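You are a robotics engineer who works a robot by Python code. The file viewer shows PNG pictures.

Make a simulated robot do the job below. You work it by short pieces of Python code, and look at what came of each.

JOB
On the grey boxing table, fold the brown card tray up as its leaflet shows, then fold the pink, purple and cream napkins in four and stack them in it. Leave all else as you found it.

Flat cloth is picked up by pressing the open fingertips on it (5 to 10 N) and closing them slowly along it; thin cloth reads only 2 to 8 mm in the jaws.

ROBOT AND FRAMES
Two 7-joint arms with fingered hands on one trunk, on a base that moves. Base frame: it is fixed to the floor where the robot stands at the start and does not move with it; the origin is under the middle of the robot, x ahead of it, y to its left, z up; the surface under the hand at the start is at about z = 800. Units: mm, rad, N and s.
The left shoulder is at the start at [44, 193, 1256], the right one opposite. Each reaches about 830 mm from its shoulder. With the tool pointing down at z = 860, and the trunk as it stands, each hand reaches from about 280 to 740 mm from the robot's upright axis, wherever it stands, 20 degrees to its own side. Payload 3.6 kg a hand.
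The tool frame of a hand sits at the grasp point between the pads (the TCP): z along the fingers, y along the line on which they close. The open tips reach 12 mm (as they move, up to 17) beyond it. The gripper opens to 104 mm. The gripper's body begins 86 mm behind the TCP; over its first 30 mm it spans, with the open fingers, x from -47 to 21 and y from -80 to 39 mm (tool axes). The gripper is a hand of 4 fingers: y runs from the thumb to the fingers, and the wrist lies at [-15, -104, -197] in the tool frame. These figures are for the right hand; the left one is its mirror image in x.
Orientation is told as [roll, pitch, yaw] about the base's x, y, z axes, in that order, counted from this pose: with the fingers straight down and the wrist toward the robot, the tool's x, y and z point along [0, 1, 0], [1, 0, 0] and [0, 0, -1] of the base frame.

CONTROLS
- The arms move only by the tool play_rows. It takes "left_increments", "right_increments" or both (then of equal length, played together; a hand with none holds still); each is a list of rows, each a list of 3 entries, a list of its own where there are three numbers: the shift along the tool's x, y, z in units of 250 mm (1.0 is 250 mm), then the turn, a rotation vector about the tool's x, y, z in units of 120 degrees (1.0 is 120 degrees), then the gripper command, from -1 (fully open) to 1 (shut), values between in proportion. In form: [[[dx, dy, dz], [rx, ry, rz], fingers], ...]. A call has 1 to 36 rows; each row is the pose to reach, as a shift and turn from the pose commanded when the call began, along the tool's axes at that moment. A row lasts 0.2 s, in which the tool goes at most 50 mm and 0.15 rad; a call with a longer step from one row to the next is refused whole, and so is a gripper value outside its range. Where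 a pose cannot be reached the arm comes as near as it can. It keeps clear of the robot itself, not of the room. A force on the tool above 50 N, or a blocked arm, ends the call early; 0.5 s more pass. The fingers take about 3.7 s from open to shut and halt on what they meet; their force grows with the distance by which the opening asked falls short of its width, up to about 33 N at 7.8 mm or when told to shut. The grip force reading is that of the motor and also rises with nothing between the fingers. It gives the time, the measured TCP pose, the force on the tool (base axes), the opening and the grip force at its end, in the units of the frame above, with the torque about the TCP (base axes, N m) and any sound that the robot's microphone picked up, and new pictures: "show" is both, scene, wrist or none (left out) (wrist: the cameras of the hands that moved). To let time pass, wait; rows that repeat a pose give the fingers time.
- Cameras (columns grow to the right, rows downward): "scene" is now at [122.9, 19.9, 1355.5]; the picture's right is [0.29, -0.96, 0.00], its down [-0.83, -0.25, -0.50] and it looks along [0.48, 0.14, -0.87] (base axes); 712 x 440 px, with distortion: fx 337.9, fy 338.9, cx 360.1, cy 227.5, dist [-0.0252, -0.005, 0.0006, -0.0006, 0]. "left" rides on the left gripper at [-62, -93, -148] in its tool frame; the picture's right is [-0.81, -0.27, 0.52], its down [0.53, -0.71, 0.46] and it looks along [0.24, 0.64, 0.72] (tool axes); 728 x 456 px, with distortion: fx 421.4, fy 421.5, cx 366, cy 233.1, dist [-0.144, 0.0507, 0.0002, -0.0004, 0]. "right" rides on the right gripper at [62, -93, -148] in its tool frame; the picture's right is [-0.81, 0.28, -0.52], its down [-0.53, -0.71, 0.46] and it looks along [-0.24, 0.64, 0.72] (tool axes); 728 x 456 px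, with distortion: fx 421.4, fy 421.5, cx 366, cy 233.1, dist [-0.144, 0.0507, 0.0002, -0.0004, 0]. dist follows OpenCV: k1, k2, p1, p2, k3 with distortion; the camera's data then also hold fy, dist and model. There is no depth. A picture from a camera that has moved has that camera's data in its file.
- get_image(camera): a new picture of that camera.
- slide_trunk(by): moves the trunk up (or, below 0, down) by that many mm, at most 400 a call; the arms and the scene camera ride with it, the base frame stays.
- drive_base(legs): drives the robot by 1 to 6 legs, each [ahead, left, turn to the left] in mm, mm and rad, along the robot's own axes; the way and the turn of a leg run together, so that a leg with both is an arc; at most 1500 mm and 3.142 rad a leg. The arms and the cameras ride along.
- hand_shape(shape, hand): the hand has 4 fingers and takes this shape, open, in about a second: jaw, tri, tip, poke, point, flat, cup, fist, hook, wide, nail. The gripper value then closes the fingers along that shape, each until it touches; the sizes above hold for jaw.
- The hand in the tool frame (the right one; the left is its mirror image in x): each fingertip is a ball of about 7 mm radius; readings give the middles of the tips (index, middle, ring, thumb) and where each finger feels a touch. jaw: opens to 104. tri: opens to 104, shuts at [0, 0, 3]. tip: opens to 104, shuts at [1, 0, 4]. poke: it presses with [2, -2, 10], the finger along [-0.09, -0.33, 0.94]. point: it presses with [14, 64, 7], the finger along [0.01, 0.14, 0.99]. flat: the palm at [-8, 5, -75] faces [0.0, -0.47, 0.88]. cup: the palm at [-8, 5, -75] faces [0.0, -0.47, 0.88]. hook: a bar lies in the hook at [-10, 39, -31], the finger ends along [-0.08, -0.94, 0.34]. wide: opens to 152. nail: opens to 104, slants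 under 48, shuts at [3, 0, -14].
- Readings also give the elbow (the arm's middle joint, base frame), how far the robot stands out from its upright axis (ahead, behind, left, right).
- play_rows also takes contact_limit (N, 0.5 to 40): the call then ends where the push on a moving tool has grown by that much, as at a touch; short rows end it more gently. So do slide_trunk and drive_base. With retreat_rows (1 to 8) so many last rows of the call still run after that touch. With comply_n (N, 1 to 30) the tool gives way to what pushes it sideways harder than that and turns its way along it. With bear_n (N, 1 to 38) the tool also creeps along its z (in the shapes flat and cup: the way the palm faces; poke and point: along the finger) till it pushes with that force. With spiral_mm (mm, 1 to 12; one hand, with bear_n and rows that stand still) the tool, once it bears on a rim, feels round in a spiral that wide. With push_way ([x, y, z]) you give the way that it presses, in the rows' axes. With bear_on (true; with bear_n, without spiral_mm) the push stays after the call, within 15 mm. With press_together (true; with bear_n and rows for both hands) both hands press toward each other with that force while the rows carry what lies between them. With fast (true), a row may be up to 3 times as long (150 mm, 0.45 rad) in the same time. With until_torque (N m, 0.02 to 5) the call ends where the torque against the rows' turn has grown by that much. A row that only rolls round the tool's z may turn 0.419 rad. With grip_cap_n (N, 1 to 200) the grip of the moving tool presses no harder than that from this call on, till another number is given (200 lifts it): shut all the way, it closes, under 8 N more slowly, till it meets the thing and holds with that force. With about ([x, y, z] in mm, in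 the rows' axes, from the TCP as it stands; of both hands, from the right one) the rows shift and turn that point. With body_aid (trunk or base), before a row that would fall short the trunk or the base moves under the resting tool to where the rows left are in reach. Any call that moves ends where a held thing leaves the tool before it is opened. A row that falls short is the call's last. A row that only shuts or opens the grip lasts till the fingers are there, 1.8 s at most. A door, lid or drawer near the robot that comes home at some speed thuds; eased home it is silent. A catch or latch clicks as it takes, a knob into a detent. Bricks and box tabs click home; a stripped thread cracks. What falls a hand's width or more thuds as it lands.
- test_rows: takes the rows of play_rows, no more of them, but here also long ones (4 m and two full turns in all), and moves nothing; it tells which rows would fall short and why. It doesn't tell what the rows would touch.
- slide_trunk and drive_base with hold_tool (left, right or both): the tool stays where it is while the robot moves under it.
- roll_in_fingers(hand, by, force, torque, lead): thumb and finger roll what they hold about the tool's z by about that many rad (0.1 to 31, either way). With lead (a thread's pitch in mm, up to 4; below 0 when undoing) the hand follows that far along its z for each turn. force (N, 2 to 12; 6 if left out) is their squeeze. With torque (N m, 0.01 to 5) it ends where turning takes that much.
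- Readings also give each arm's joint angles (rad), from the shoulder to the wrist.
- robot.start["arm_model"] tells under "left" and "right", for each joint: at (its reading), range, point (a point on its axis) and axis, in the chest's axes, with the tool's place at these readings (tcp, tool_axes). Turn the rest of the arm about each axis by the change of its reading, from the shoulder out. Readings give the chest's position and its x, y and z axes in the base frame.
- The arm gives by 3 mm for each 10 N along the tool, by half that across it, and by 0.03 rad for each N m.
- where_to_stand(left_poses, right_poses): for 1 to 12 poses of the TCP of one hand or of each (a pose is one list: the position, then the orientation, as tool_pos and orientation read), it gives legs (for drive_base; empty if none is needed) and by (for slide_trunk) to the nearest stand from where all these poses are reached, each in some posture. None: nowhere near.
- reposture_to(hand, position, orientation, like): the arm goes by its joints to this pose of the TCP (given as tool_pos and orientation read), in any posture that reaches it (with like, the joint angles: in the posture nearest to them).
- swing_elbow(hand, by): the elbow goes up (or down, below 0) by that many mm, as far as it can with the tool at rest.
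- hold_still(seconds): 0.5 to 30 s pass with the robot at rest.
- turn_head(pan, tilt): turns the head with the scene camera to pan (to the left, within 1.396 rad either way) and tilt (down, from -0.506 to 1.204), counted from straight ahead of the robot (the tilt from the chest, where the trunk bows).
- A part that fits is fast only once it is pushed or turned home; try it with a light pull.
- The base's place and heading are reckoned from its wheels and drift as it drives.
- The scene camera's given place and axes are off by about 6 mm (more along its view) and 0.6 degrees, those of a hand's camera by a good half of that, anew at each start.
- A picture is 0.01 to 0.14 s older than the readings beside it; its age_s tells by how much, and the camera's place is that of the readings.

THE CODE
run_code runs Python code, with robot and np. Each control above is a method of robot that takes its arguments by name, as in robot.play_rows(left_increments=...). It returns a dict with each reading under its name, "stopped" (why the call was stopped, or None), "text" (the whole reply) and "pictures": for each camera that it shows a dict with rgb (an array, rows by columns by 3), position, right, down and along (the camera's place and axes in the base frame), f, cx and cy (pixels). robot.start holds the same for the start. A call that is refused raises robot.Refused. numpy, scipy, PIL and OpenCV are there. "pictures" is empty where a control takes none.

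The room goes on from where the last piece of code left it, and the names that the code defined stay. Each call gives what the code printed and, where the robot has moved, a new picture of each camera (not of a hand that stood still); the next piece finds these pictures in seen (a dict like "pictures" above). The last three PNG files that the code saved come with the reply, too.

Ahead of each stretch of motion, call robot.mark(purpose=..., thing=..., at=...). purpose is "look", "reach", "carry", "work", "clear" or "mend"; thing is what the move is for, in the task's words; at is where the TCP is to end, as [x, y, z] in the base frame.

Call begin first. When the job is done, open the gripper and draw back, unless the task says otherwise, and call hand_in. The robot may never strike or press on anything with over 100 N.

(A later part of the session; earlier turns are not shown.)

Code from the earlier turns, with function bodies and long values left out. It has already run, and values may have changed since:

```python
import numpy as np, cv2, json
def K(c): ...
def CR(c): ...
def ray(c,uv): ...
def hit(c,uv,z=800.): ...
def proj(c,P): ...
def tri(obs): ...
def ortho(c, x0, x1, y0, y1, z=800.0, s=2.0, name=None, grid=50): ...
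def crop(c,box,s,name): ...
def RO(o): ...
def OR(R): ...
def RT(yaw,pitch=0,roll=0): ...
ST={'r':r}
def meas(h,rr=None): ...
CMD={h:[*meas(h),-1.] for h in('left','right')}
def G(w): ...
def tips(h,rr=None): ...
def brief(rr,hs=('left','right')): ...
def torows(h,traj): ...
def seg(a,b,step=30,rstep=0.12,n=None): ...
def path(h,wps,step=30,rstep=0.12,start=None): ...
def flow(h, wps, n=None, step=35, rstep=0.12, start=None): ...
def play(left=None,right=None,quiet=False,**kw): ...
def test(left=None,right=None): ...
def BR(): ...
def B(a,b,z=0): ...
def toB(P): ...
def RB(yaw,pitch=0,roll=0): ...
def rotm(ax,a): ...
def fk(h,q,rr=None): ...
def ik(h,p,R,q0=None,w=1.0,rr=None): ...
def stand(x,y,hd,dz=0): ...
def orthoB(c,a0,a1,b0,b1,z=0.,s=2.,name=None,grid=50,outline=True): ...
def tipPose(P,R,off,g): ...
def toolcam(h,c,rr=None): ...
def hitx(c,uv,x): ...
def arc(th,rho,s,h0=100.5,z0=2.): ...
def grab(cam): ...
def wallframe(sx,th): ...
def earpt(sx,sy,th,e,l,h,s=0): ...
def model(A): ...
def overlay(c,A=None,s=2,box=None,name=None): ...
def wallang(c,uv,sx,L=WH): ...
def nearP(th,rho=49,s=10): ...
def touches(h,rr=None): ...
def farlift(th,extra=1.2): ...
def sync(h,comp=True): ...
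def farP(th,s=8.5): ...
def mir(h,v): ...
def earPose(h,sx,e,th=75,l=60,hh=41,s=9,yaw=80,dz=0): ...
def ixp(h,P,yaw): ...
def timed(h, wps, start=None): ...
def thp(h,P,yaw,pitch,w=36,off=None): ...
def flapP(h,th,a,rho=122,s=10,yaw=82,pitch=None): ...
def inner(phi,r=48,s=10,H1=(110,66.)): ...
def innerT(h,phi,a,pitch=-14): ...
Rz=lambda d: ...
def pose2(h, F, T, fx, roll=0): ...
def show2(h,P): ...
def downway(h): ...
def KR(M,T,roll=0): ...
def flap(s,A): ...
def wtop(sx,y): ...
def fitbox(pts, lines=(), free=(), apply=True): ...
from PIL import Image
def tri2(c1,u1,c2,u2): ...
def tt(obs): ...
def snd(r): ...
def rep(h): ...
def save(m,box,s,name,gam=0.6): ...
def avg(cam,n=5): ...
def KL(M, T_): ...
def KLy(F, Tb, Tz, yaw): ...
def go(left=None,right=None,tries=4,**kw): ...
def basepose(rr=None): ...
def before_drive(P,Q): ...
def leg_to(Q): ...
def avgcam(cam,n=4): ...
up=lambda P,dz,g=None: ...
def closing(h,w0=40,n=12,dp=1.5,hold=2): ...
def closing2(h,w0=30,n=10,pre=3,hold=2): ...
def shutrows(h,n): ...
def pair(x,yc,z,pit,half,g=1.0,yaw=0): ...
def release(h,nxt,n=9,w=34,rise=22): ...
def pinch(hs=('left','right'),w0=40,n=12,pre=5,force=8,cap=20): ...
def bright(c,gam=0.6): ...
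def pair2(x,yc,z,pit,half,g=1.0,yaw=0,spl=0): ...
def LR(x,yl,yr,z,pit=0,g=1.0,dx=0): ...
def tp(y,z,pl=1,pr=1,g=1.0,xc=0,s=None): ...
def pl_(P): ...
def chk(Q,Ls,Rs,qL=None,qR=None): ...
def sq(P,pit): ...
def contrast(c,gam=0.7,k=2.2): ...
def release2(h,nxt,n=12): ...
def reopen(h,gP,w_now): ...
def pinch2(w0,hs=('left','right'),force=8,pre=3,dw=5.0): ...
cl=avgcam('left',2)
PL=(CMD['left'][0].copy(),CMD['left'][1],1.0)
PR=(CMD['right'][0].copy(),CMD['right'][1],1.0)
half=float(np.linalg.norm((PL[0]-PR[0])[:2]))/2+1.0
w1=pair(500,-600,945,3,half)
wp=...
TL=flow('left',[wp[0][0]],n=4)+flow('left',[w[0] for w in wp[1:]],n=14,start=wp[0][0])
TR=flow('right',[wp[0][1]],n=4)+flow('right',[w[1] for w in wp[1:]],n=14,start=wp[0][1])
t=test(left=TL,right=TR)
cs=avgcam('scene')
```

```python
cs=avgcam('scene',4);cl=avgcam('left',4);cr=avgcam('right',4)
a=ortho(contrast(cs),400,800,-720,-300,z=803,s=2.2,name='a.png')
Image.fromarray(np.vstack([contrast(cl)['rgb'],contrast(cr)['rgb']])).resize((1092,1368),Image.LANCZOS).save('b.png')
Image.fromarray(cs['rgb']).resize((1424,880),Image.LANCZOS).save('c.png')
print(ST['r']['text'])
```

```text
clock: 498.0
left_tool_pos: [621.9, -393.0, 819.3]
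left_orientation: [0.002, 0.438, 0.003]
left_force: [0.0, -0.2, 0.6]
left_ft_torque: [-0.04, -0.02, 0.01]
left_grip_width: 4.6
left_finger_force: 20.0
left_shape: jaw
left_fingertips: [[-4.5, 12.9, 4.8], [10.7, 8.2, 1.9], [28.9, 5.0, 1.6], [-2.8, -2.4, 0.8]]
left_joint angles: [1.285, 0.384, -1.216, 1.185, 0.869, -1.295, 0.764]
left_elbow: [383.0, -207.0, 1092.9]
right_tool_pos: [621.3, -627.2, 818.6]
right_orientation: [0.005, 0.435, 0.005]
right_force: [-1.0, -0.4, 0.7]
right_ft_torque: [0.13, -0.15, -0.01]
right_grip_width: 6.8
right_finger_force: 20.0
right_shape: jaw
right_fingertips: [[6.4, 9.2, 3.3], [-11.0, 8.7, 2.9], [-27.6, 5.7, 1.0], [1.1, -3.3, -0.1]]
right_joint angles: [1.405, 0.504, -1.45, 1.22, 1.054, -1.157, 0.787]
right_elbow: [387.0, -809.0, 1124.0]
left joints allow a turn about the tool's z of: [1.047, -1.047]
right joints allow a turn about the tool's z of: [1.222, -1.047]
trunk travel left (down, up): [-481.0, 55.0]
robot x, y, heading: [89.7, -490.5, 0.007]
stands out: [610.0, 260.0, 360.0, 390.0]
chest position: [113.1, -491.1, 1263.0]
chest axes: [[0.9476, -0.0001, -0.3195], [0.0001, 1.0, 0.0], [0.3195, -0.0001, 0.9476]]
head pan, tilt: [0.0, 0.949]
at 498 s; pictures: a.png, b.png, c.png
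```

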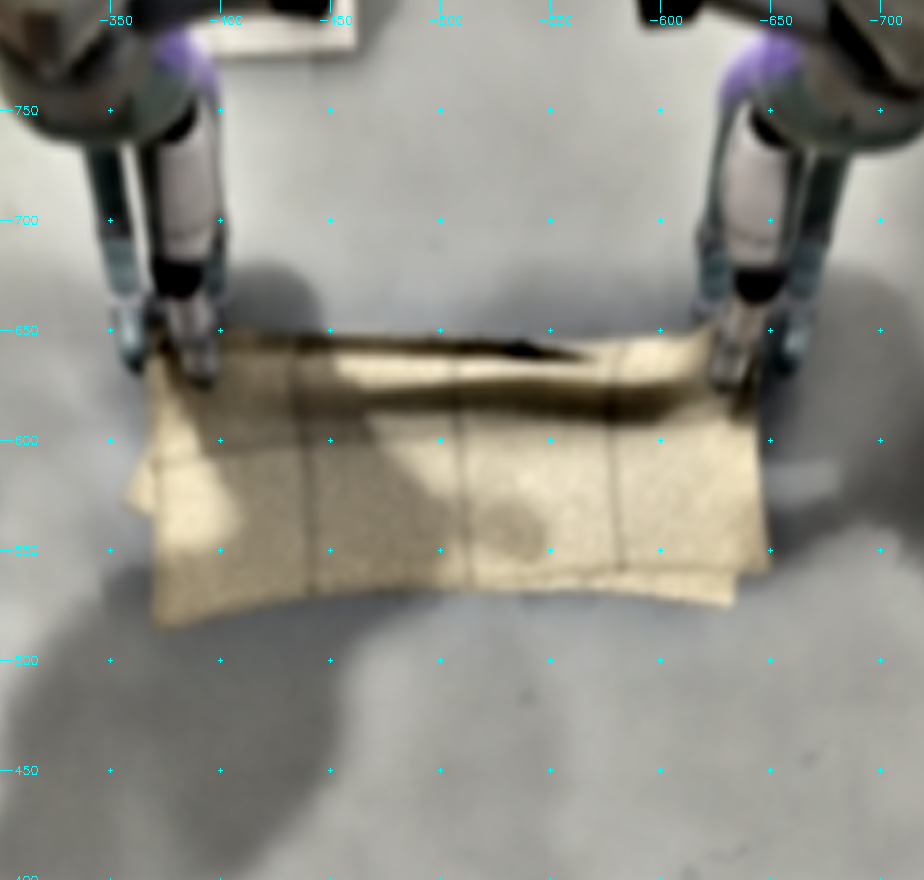

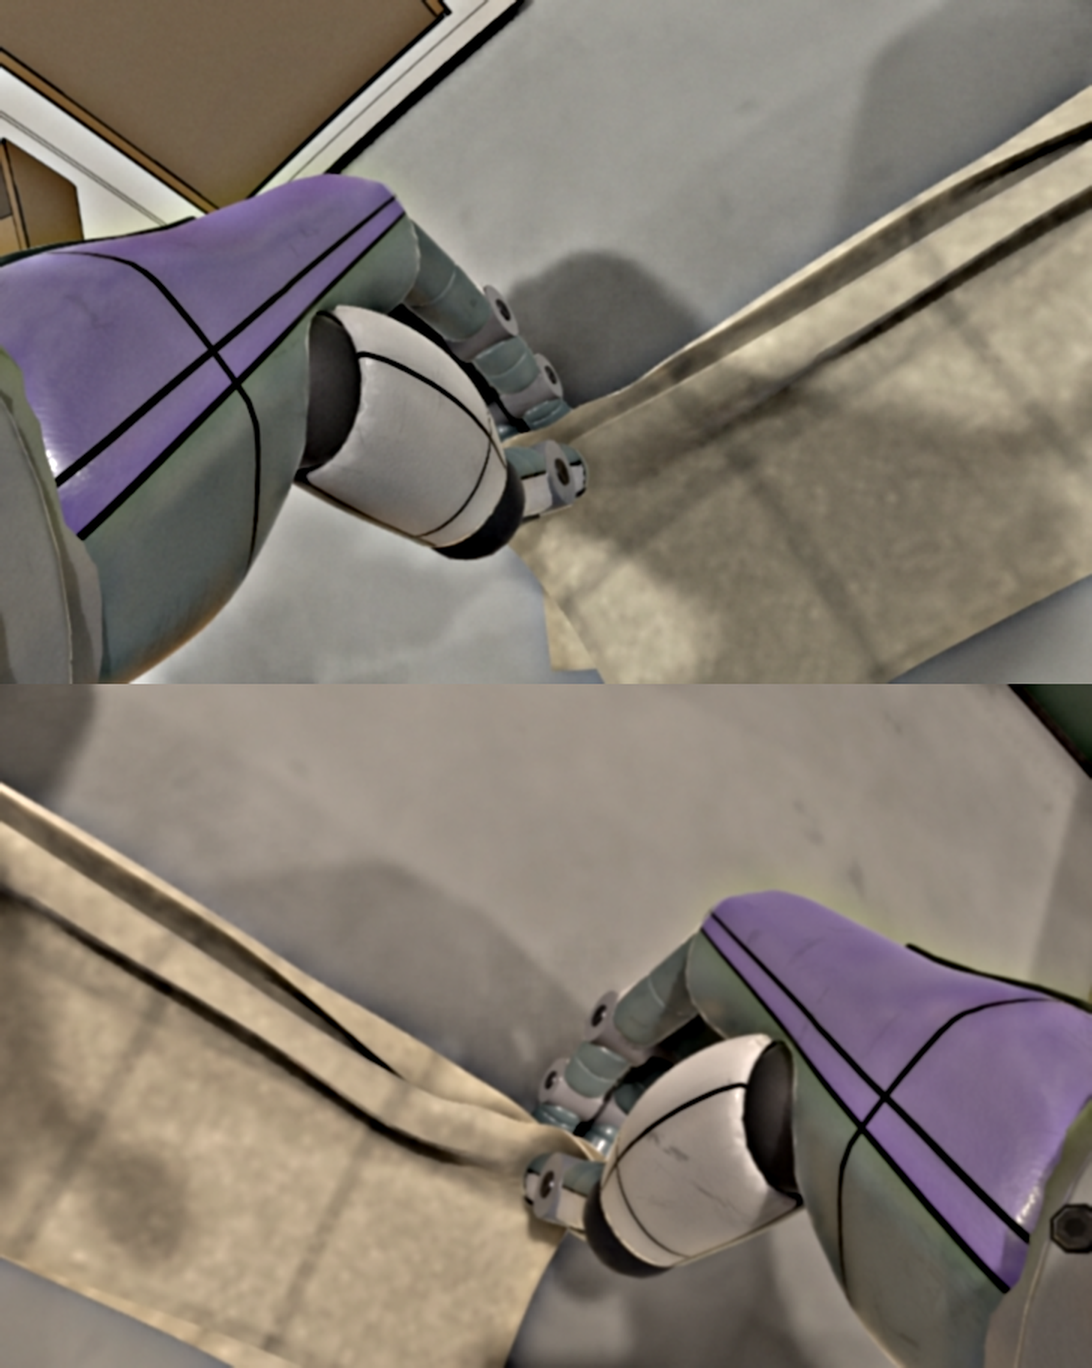

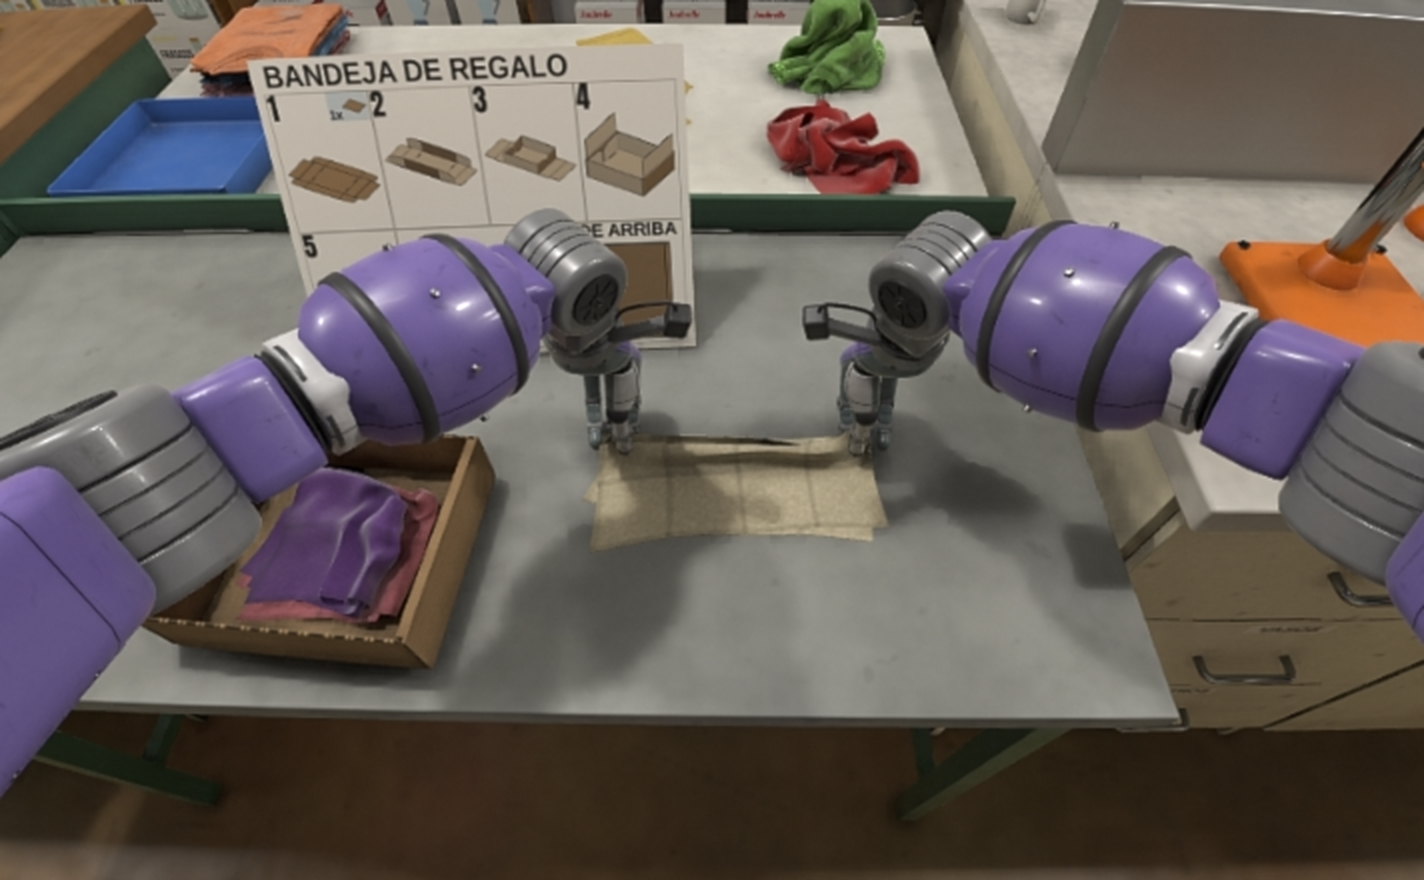

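```python
for h in ('left','right'): sync(h); CMD[h][2]=1.0
robot.mark(purpose='mend',thing='cream napkin: let go of the doubled crease and go to the top layer corners',at=[548,-384,852])
Ln=(np.array([548,-386,858.]),RT(0,1),G(38)); Rn=(np.array([570,-632,858.]),RT(0,1),G(38))
L=release2('left',Ln,n=11);Rr=release2('right',Rn,n=11)
rr=go(left=L,right=Rr)
cs=avgcam('scene',4);cl=avgcam('left',4);cr=avgcam('right',4)
a=ortho(contrast(cs),400,800,-720,-300,z=803,s=2.2,name='a.png')
b1=ortho(contrast(cl),460,700,-520,-320,z=802,s=3.2,grid=20);b2=ortho(contrast(cr),460,700,-700,-500,z=802,s=3.2,grid=20)
Image.fromarray(np.hstack([b1,b2])).save('b.png')
```

```text
t 502.4 stopped: None
  left [ 547.3 -384.7  858.2] rpy [0.23 1.2  0.  ] F [-0.2  0.4  0.1] T [-0.03, 0.0, -0.01] w 35.4 gf 0.0
  right [ 569.4 -632.1  857.6] rpy [-0.4   1.09 -0.17] F [-0.4  0.  -0.5] T [0.02, -0.1, -0.01] w 38.9 gf 0.0
  > left joints allow a turn about the tool's z of: [3.84, -1.92]
  > right joints allow a turn about the tool's z of: [2.094, -0.873]
at 502 s; pictures: scene, right, left, a.png, b.png
```

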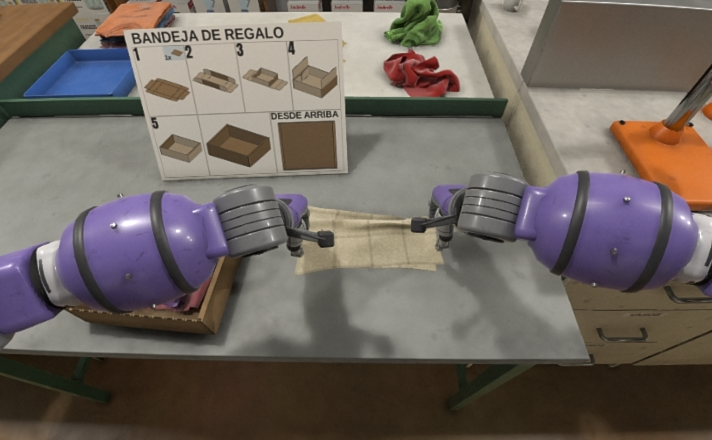

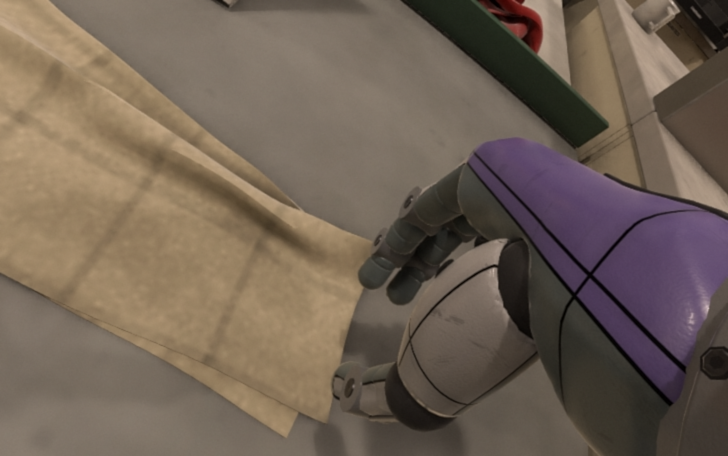

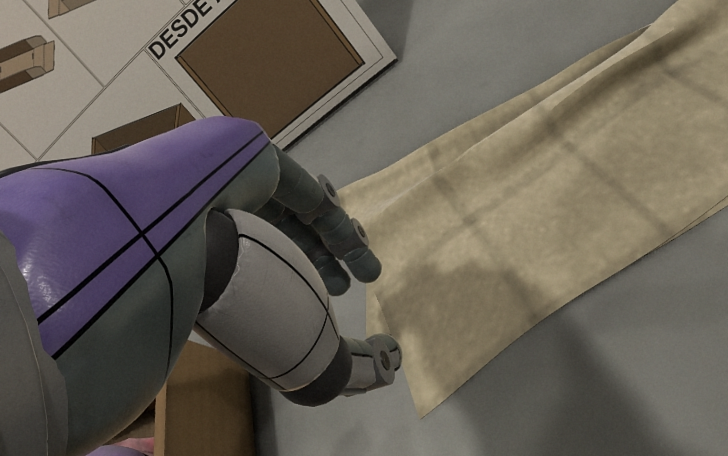

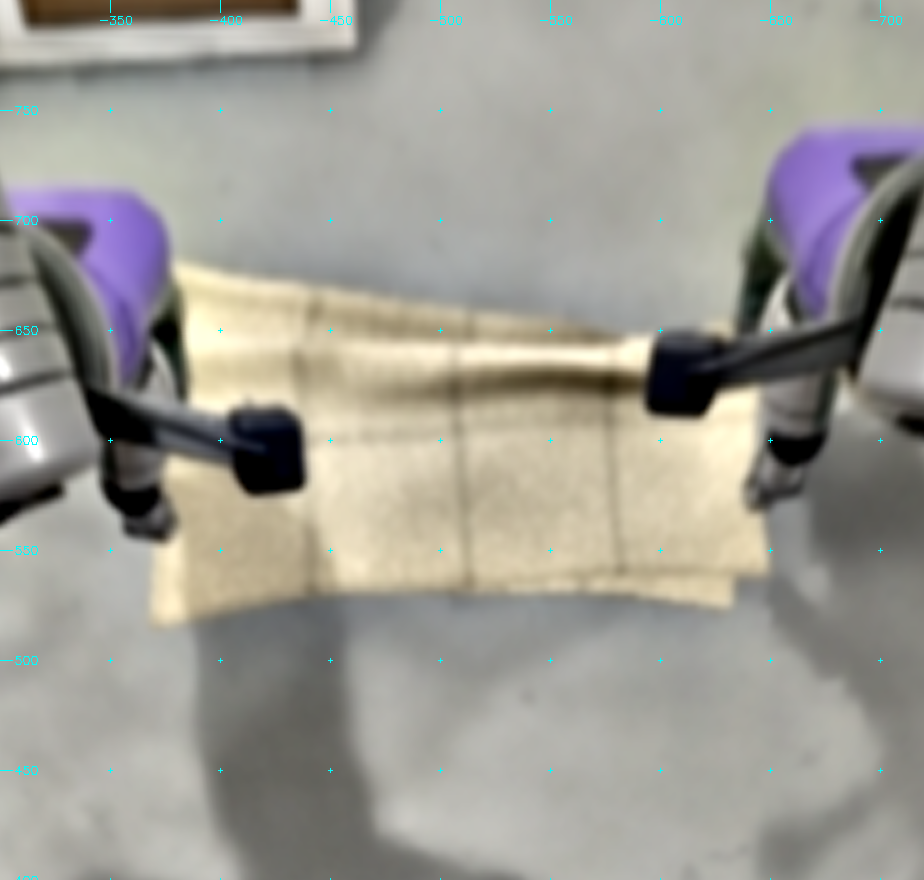

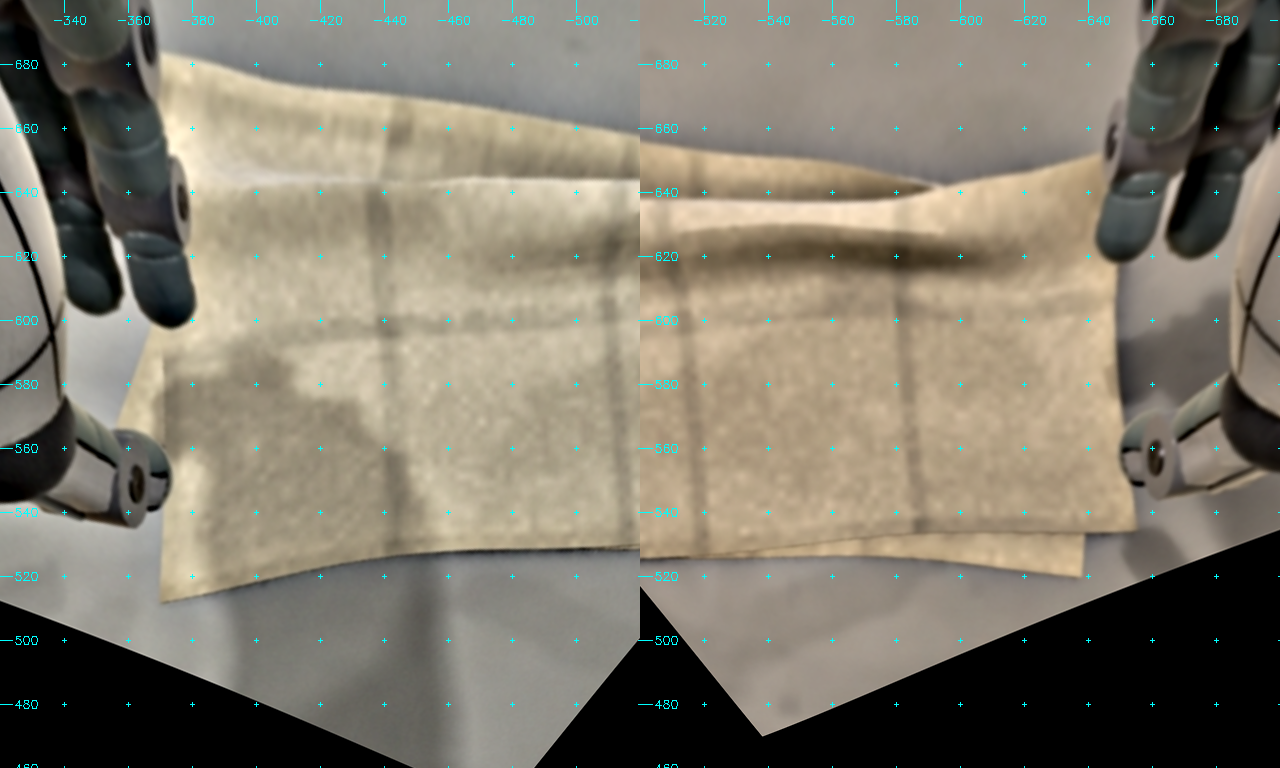

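```python
robot.mark(purpose='mend',thing='cream napkin: pinch the two top-layer corners',at=[549,-386,812])
Lp=(np.array([550,-386.5,816.]),RT(0,1),G(36)); Rp=(np.array([567,-639,816.]),RT(0,1),G(36))
rr=play(left=flow('left',[Lp],n=4),right=flow('right',[Rp],n=4))
rr=pinch2(36,force=7,pre=4,dw=4.0)
cl=avgcam('left',3);cr=avgcam('right',3)
Image.fromarray(np.vstack([contrast(cl)['rgb'],contrast(cr)['rgb']])).resize((1092,1368),Image.LANCZOS).save('b.png')
```

```text
t 504.3 stopped: None
  left [ 549.5 -385.7  815.4] rpy [0.23 1.38 0.  ] F [0.2 0.3 0.2] T [-0.03, 0.02, -0.02] w 37.8 gf 0.2
  right [ 566.8 -639.6  816.6] rpy [-0.4   1.2  -0.11] F [-0.9 -0.3 -0.7] T [0.07, -0.18, 0.01] w 38.1 gf 0.1
  > left joints allow a turn about the tool's z of: [1.047, -1.222]
  > right joints allow a turn about the tool's z of: [2.269, -0.873]
pinch: None [6.5, 5.9] [7.2, 7.9]
left [550.1, -387.7, 812.2] [[-5.0, 9.8, 3.5], [10.7, 6.3, 2.2], [27.6, 5.6, 0.8], [-0.8, -1.7, -0.1]] None 19.8
right [567.4, -639.2, 811.1] [[7.3, 9.1, 3.7], [-11.2, 5.7, 0.7], [-27.8, 5.8, -0.1], [-1.4, -0.9, -0.1]] None 19.3
at 510 s; pictures: scene, right, left, b.png
```

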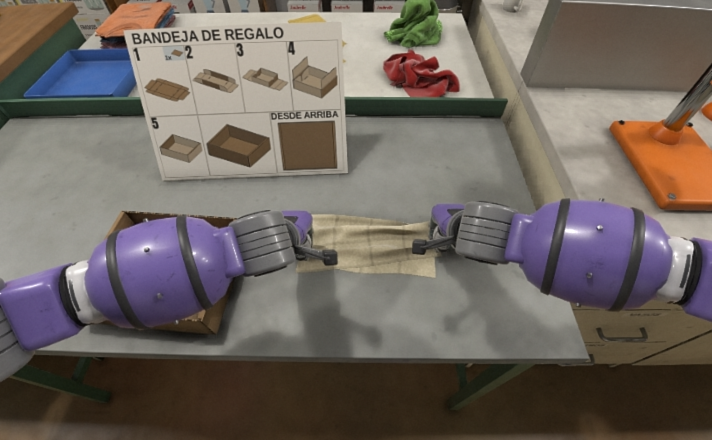

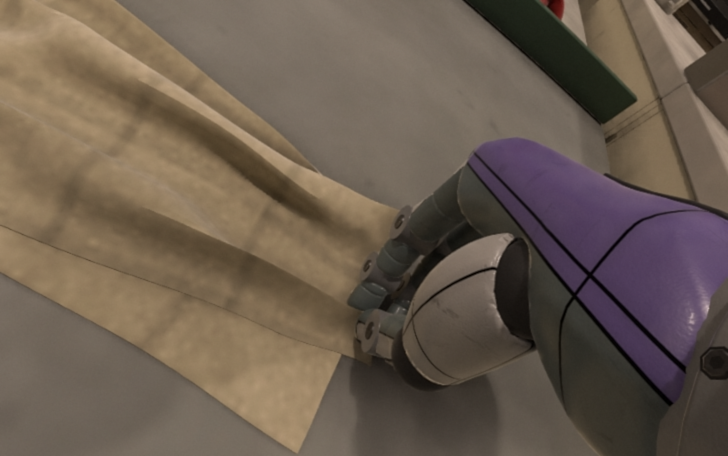

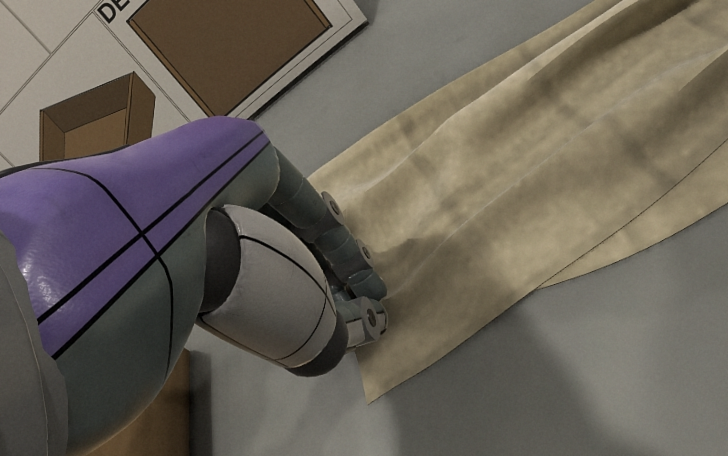

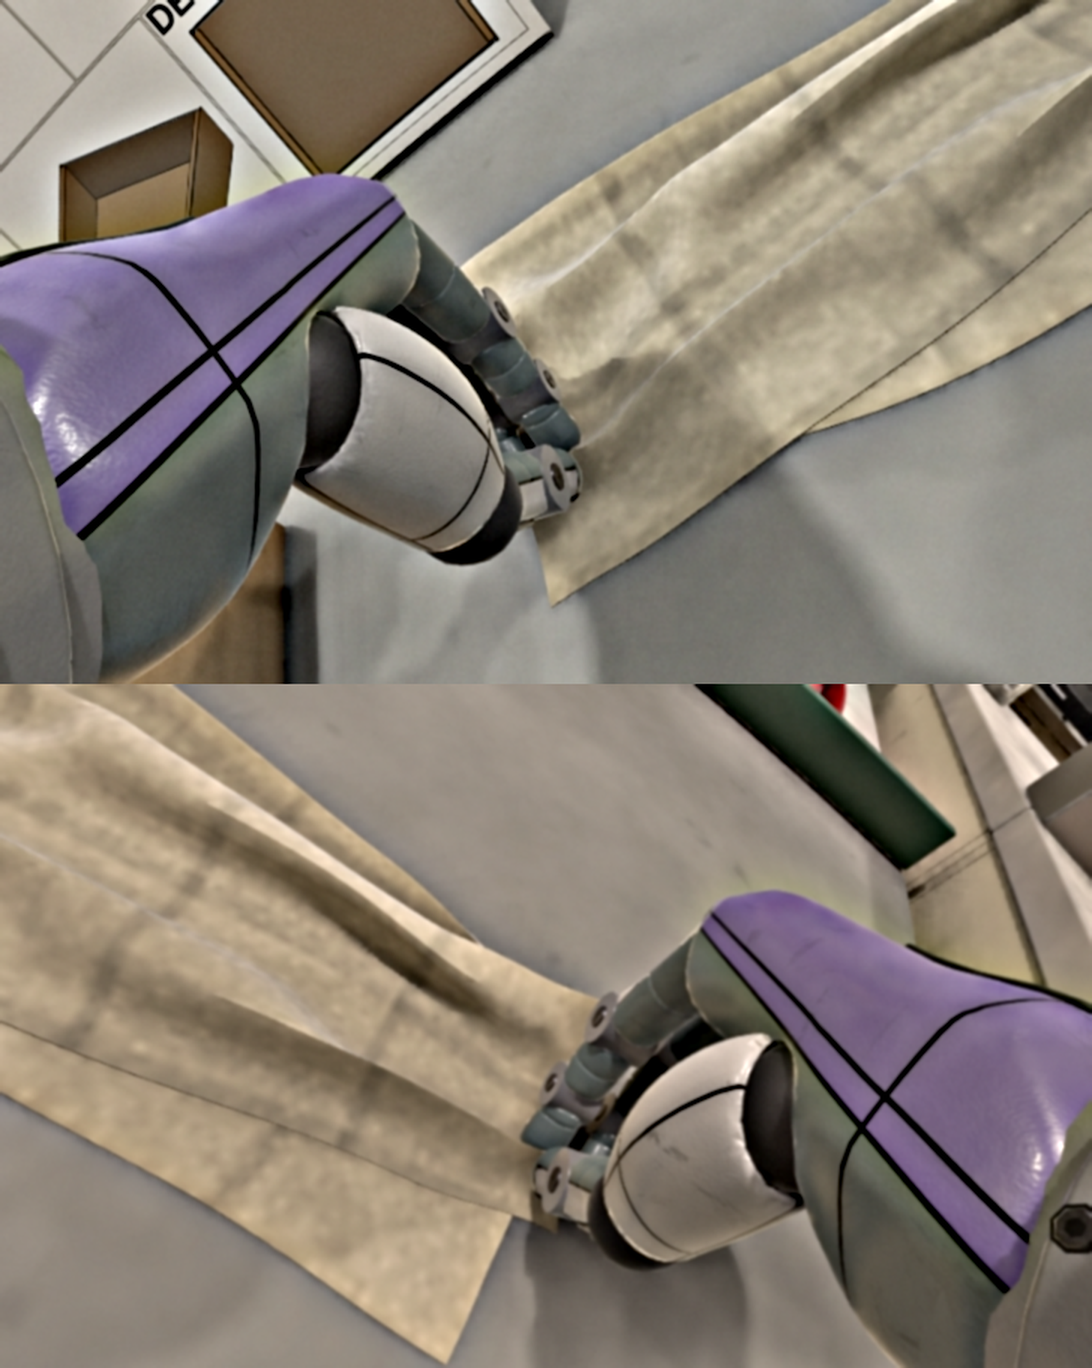

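```python
robot.mark(purpose='mend',thing='cream napkin: lift by the top-layer corners',at=[556,-388,860])
yc=-513.5
a=pair(558,yc,858,1,126)
L=flow('left',[a[0]],n=5);Rr=flow('right',[a[1]],n=5)
rr=go(left=L,right=Rr)
cl=avgcam('left',3);cr=avgcam('right',3)
Image.fromarray(np.vstack([contrast(cl)['rgb'],contrast(cr)['rgb']])).resize((1092,1368),Image.LANCZOS).save('b.png')
```

```text
t 512.4 stopped: None
  left [ 557.9 -386.6  856. ] rpy [0.11 1.2  0.  ] F [0.2 0.2 0. ] T [-0.03, 0.0, -0.01] w 3.8 gf 20.3
  right [ 557.5 -639.5  857.2] rpy [ 0.11  1.2  -0.11] F [-0.3 -0.2 -0.5] T [0.05, -0.07, 0.02] w 2.4 gf 19.9
  > left joints allow a turn about the tool's z of: [3.665, -1.92]
  > right joints allow a turn about the tool's z of: [2.094, -0.873]
at 512 s; pictures: scene, right, left, b.png
```

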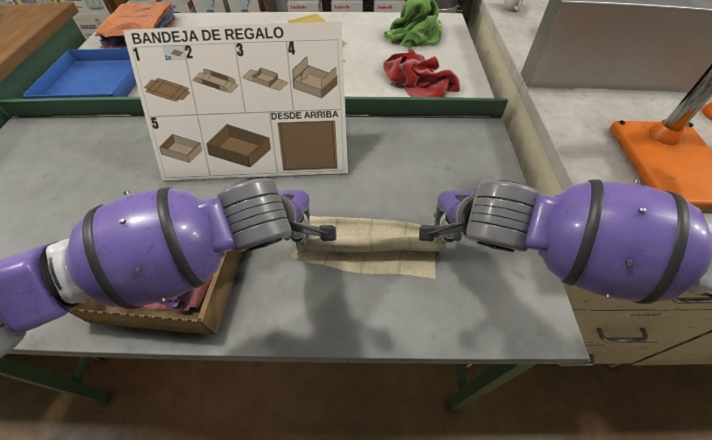

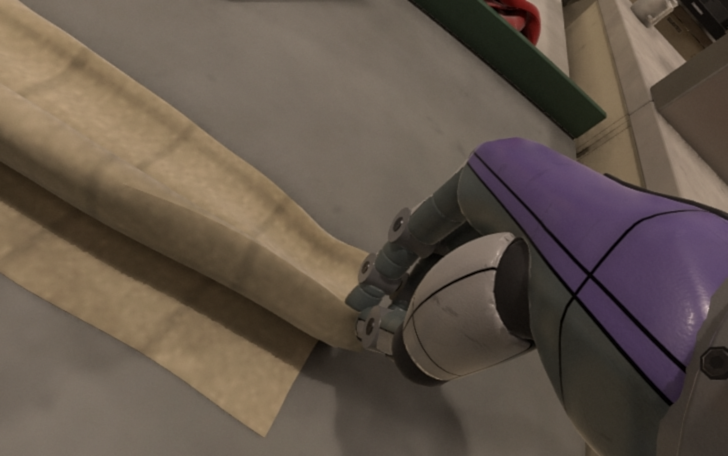

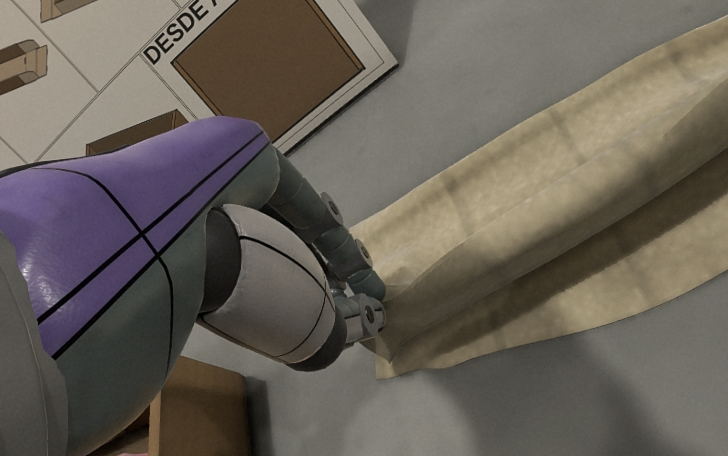

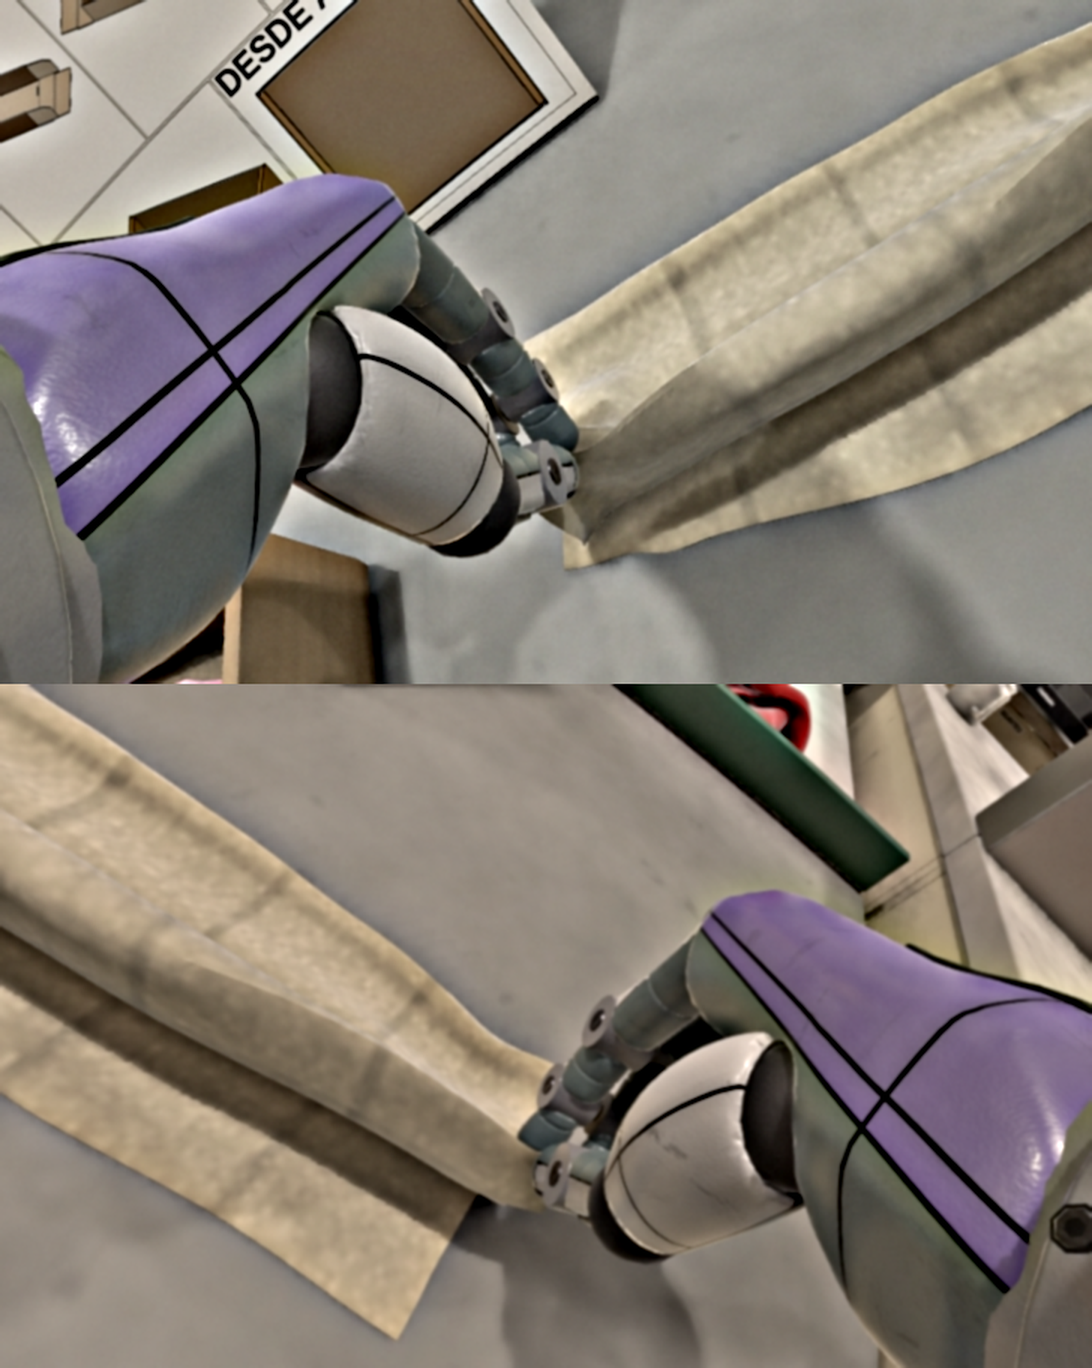

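```python
robot.mark(purpose='mend',thing='cream napkin: lift till it hangs straight',at=[505,-388,1052])
W=[pair(572,yc,915,2,125.5),pair(555,yc,985,4,125.5),pair(505,yc,1052,6,125.5)]
L=flow('left',[w[0] for w in W],n=14);Rr=flow('right',[w[1] for w in W],n=14)
test(left=L,right=Rr)
```

```text
every row is in reach
left fingertips at the last pose, as now bent (base frame): [[517.0, -391.0, 1046.0], [510.0, -376.0, 1049.0], [510.0, -359.0, 1049.0], [505.0, -387.0, 1051.0]]
right fingertips at the last pose, as now bent (base frame): [[513.0, -633.0, 1046.0], [509.0, -651.0, 1048.0], [508.0, -668.0, 1050.0], [505.0, -640.0, 1051.0]]
at 512 s; pictures: scene
```

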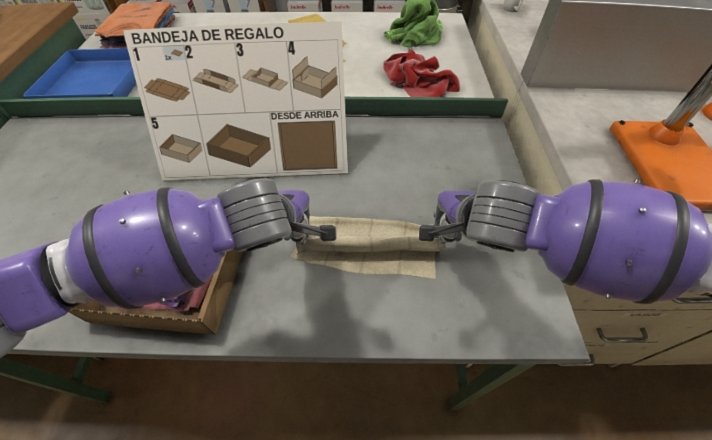

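```python
rr=go(left=L,right=Rr)
cs=avgcam('scene',4);cl=avgcam('left',3);cr=avgcam('right',3)
Image.fromarray(np.vstack([contrast(cl)['rgb'],contrast(cr)['rgb']])).resize((1092,1368),Image.LANCZOS).save('b.png')
Image.fromarray(contrast(cs)['rgb'][100:380,200:540]).resize((1360,1120),Image.LANCZOS).save('c.png')
```

```text
t 513.9 stopped: stopped in row 6 (left hand): the held thing left the tool; the commanded pose is now the measured one
  left [ 568.9 -386.8  934.7] rpy [0.   2.98 0.  ] F [ 0.   0.1 -0.4] T [-0.02, -0.04, -0.01] w 0.0 gf 5.6
  right [ 568.2 -639.2  935.9] rpy [0.11 2.69 0.  ] F [-0.7 -0.1 -0.7] T [0.05, -0.14, 0.0] w 2.2 gf 19.8
  > left joints allow a turn about the tool's z of: [3.84, -1.92]
  > right joints allow a turn about the tool's z of: [1.92, -3.665]
  > stopped in row 6 (left hand): the held thing left the tool; the commanded pose is now the measured one
t 516.5 stopped: None
  left [ 505.7 -388.1 1052. ] rpy [0.11 5.79 0.11] F [0.2 0.3 0. ] T [-0.03, 0.02, -0.01] w 0.0 gf 3.4
  right [ 505.2 -639.3 1052.1] rpy [-0.11  6.02  0.  ] F [-0.4  0.1 -0.8] T [0.0, -0.09, -0.01] w 2.2 gf 20.1
  > left joints allow a turn about the tool's z of: [4.189, -2.094]
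  > right joints allow a turn about the tool's z of: [1.745, -4.014]
at 517 s; pictures: scene, right, left, b.png, c.png
```

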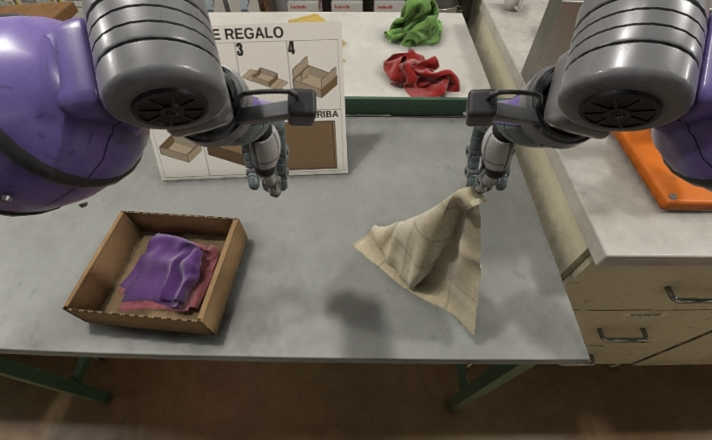

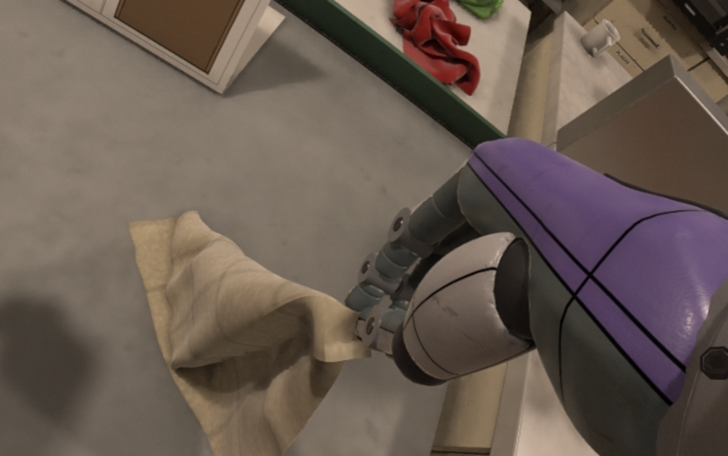

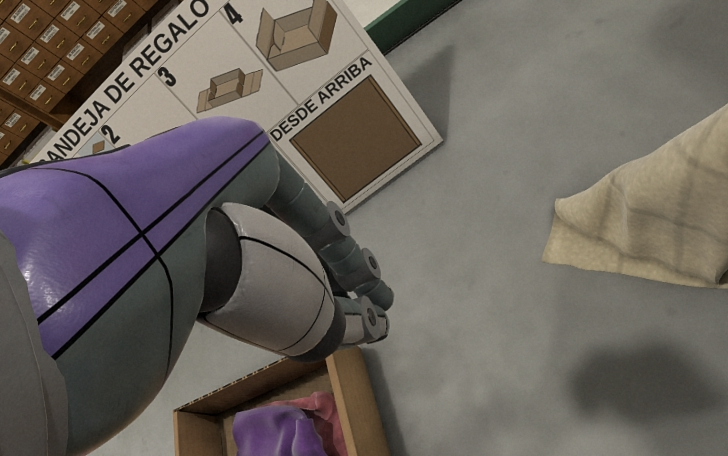

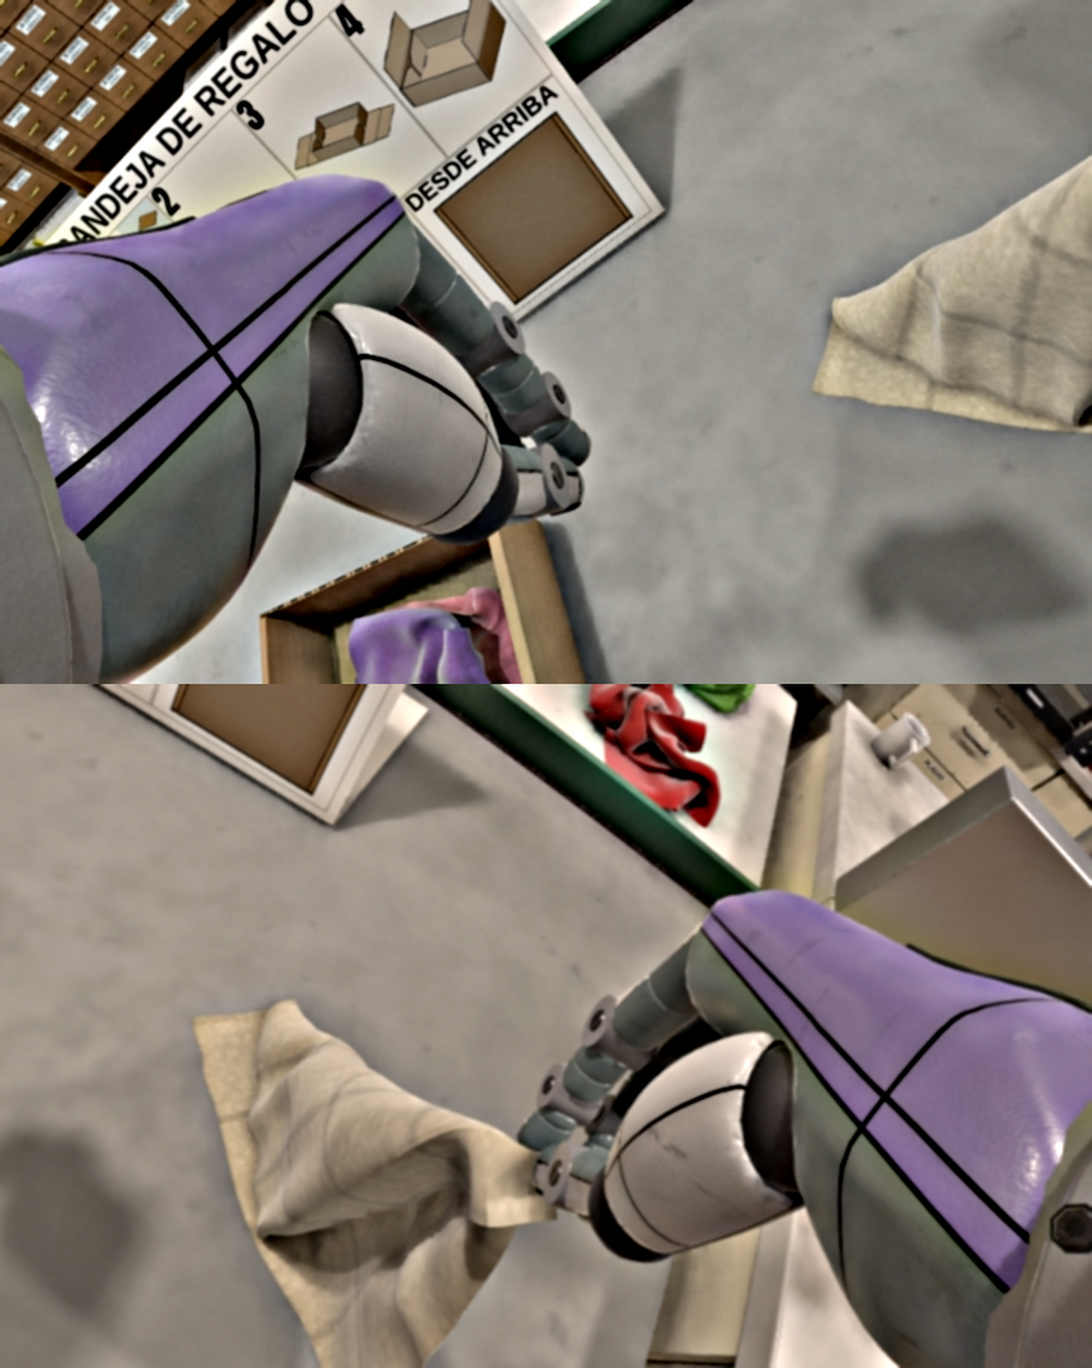

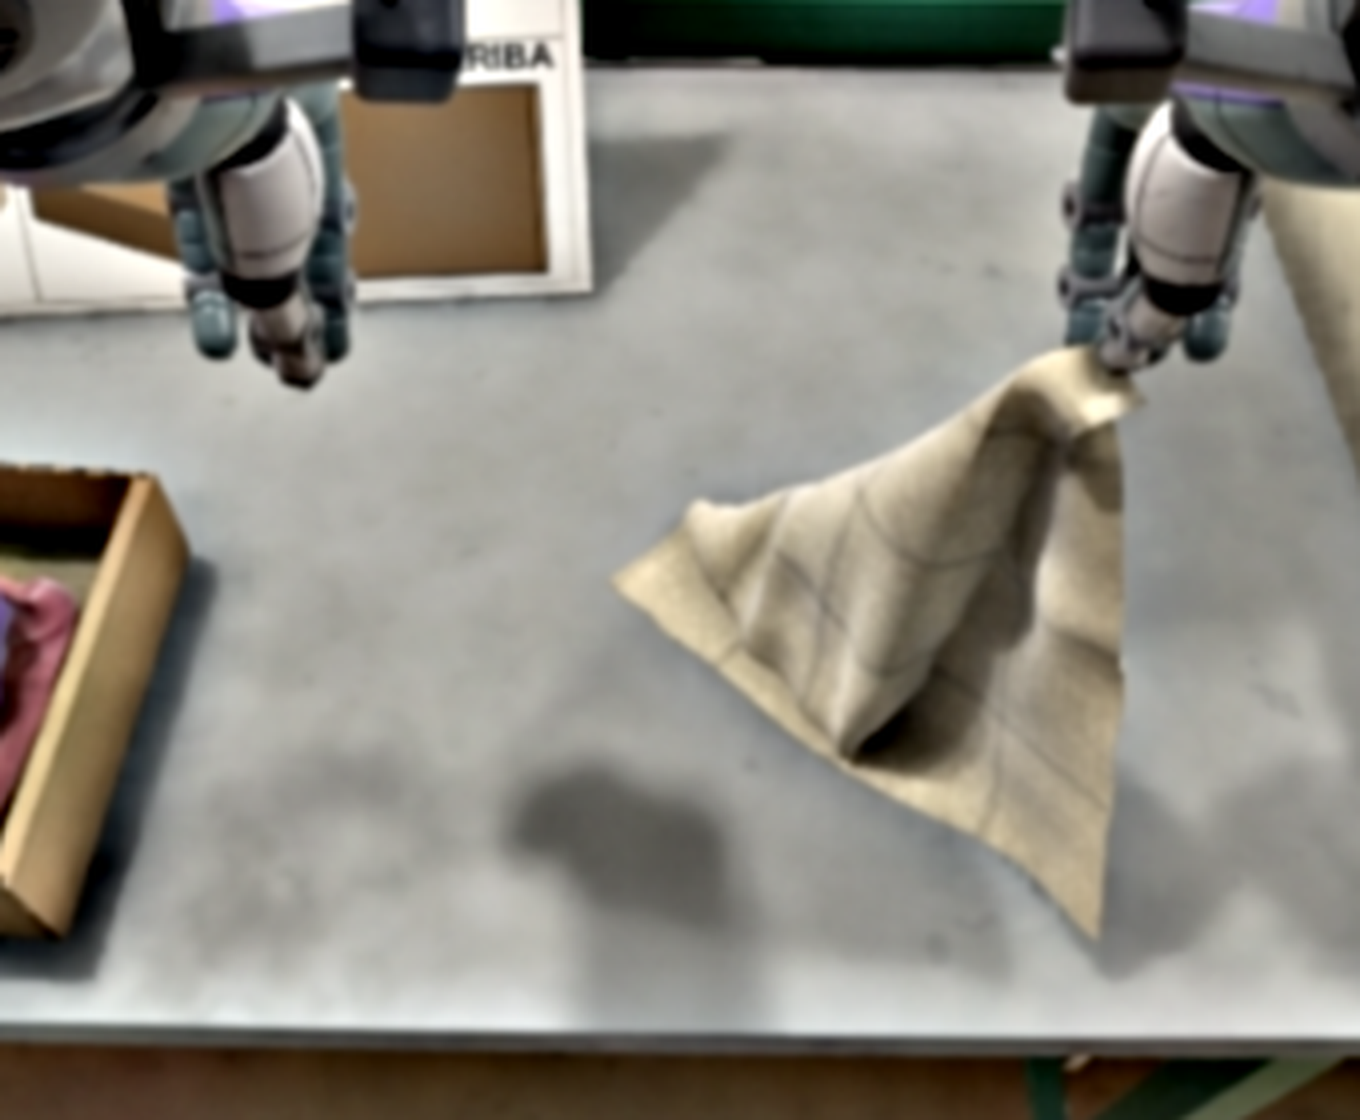

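```python
cs=avgcam('scene',8);cl=avgcam('left',8);cr=avgcam('right',8)
def big(c,box,s,name,k=2.0,gam=0.7):
    im=contrast(c,gam,k)['rgb'][box[1]:box[3],box[0]:box[2]]
    im=cv2.resize(im,None,fx=s,fy=s,interpolation=cv2.INTER_CUBIC)
    for u in range((box[0]//20+1)*20,box[2],20):
        cv2.line(im,(int((u-box[0]+.5)*s),0),(int((u-box[0]+.5)*s),8),(0,255,255),1);cv2.putText(im,str(u),(int((u-box[0])*s)-10,20),0,0.4,(0,255,255),1)
    for v in range((box[1]//20+1)*20,box[3],20):
        cv2.line(im,(0,int((v-box[1]+.5)*s)),(8,int((v-box[1]+.5)*s)),(0,255,255),1);cv2.putText(im,str(v),(10,int((v-box[1])*s)+5),0,0.4,(0,255,255),1)
    if name: Image.fromarray(im).save(name)
    return im
big(cs,(340,170,510,345),6,'a.png');big(cr,(110,190,400,456),4,'b.png');big(cl,(520,80,728,320),4.5,'c.png')
```

```text
at 517 s; pictures: a.png, b.png, c.png
```

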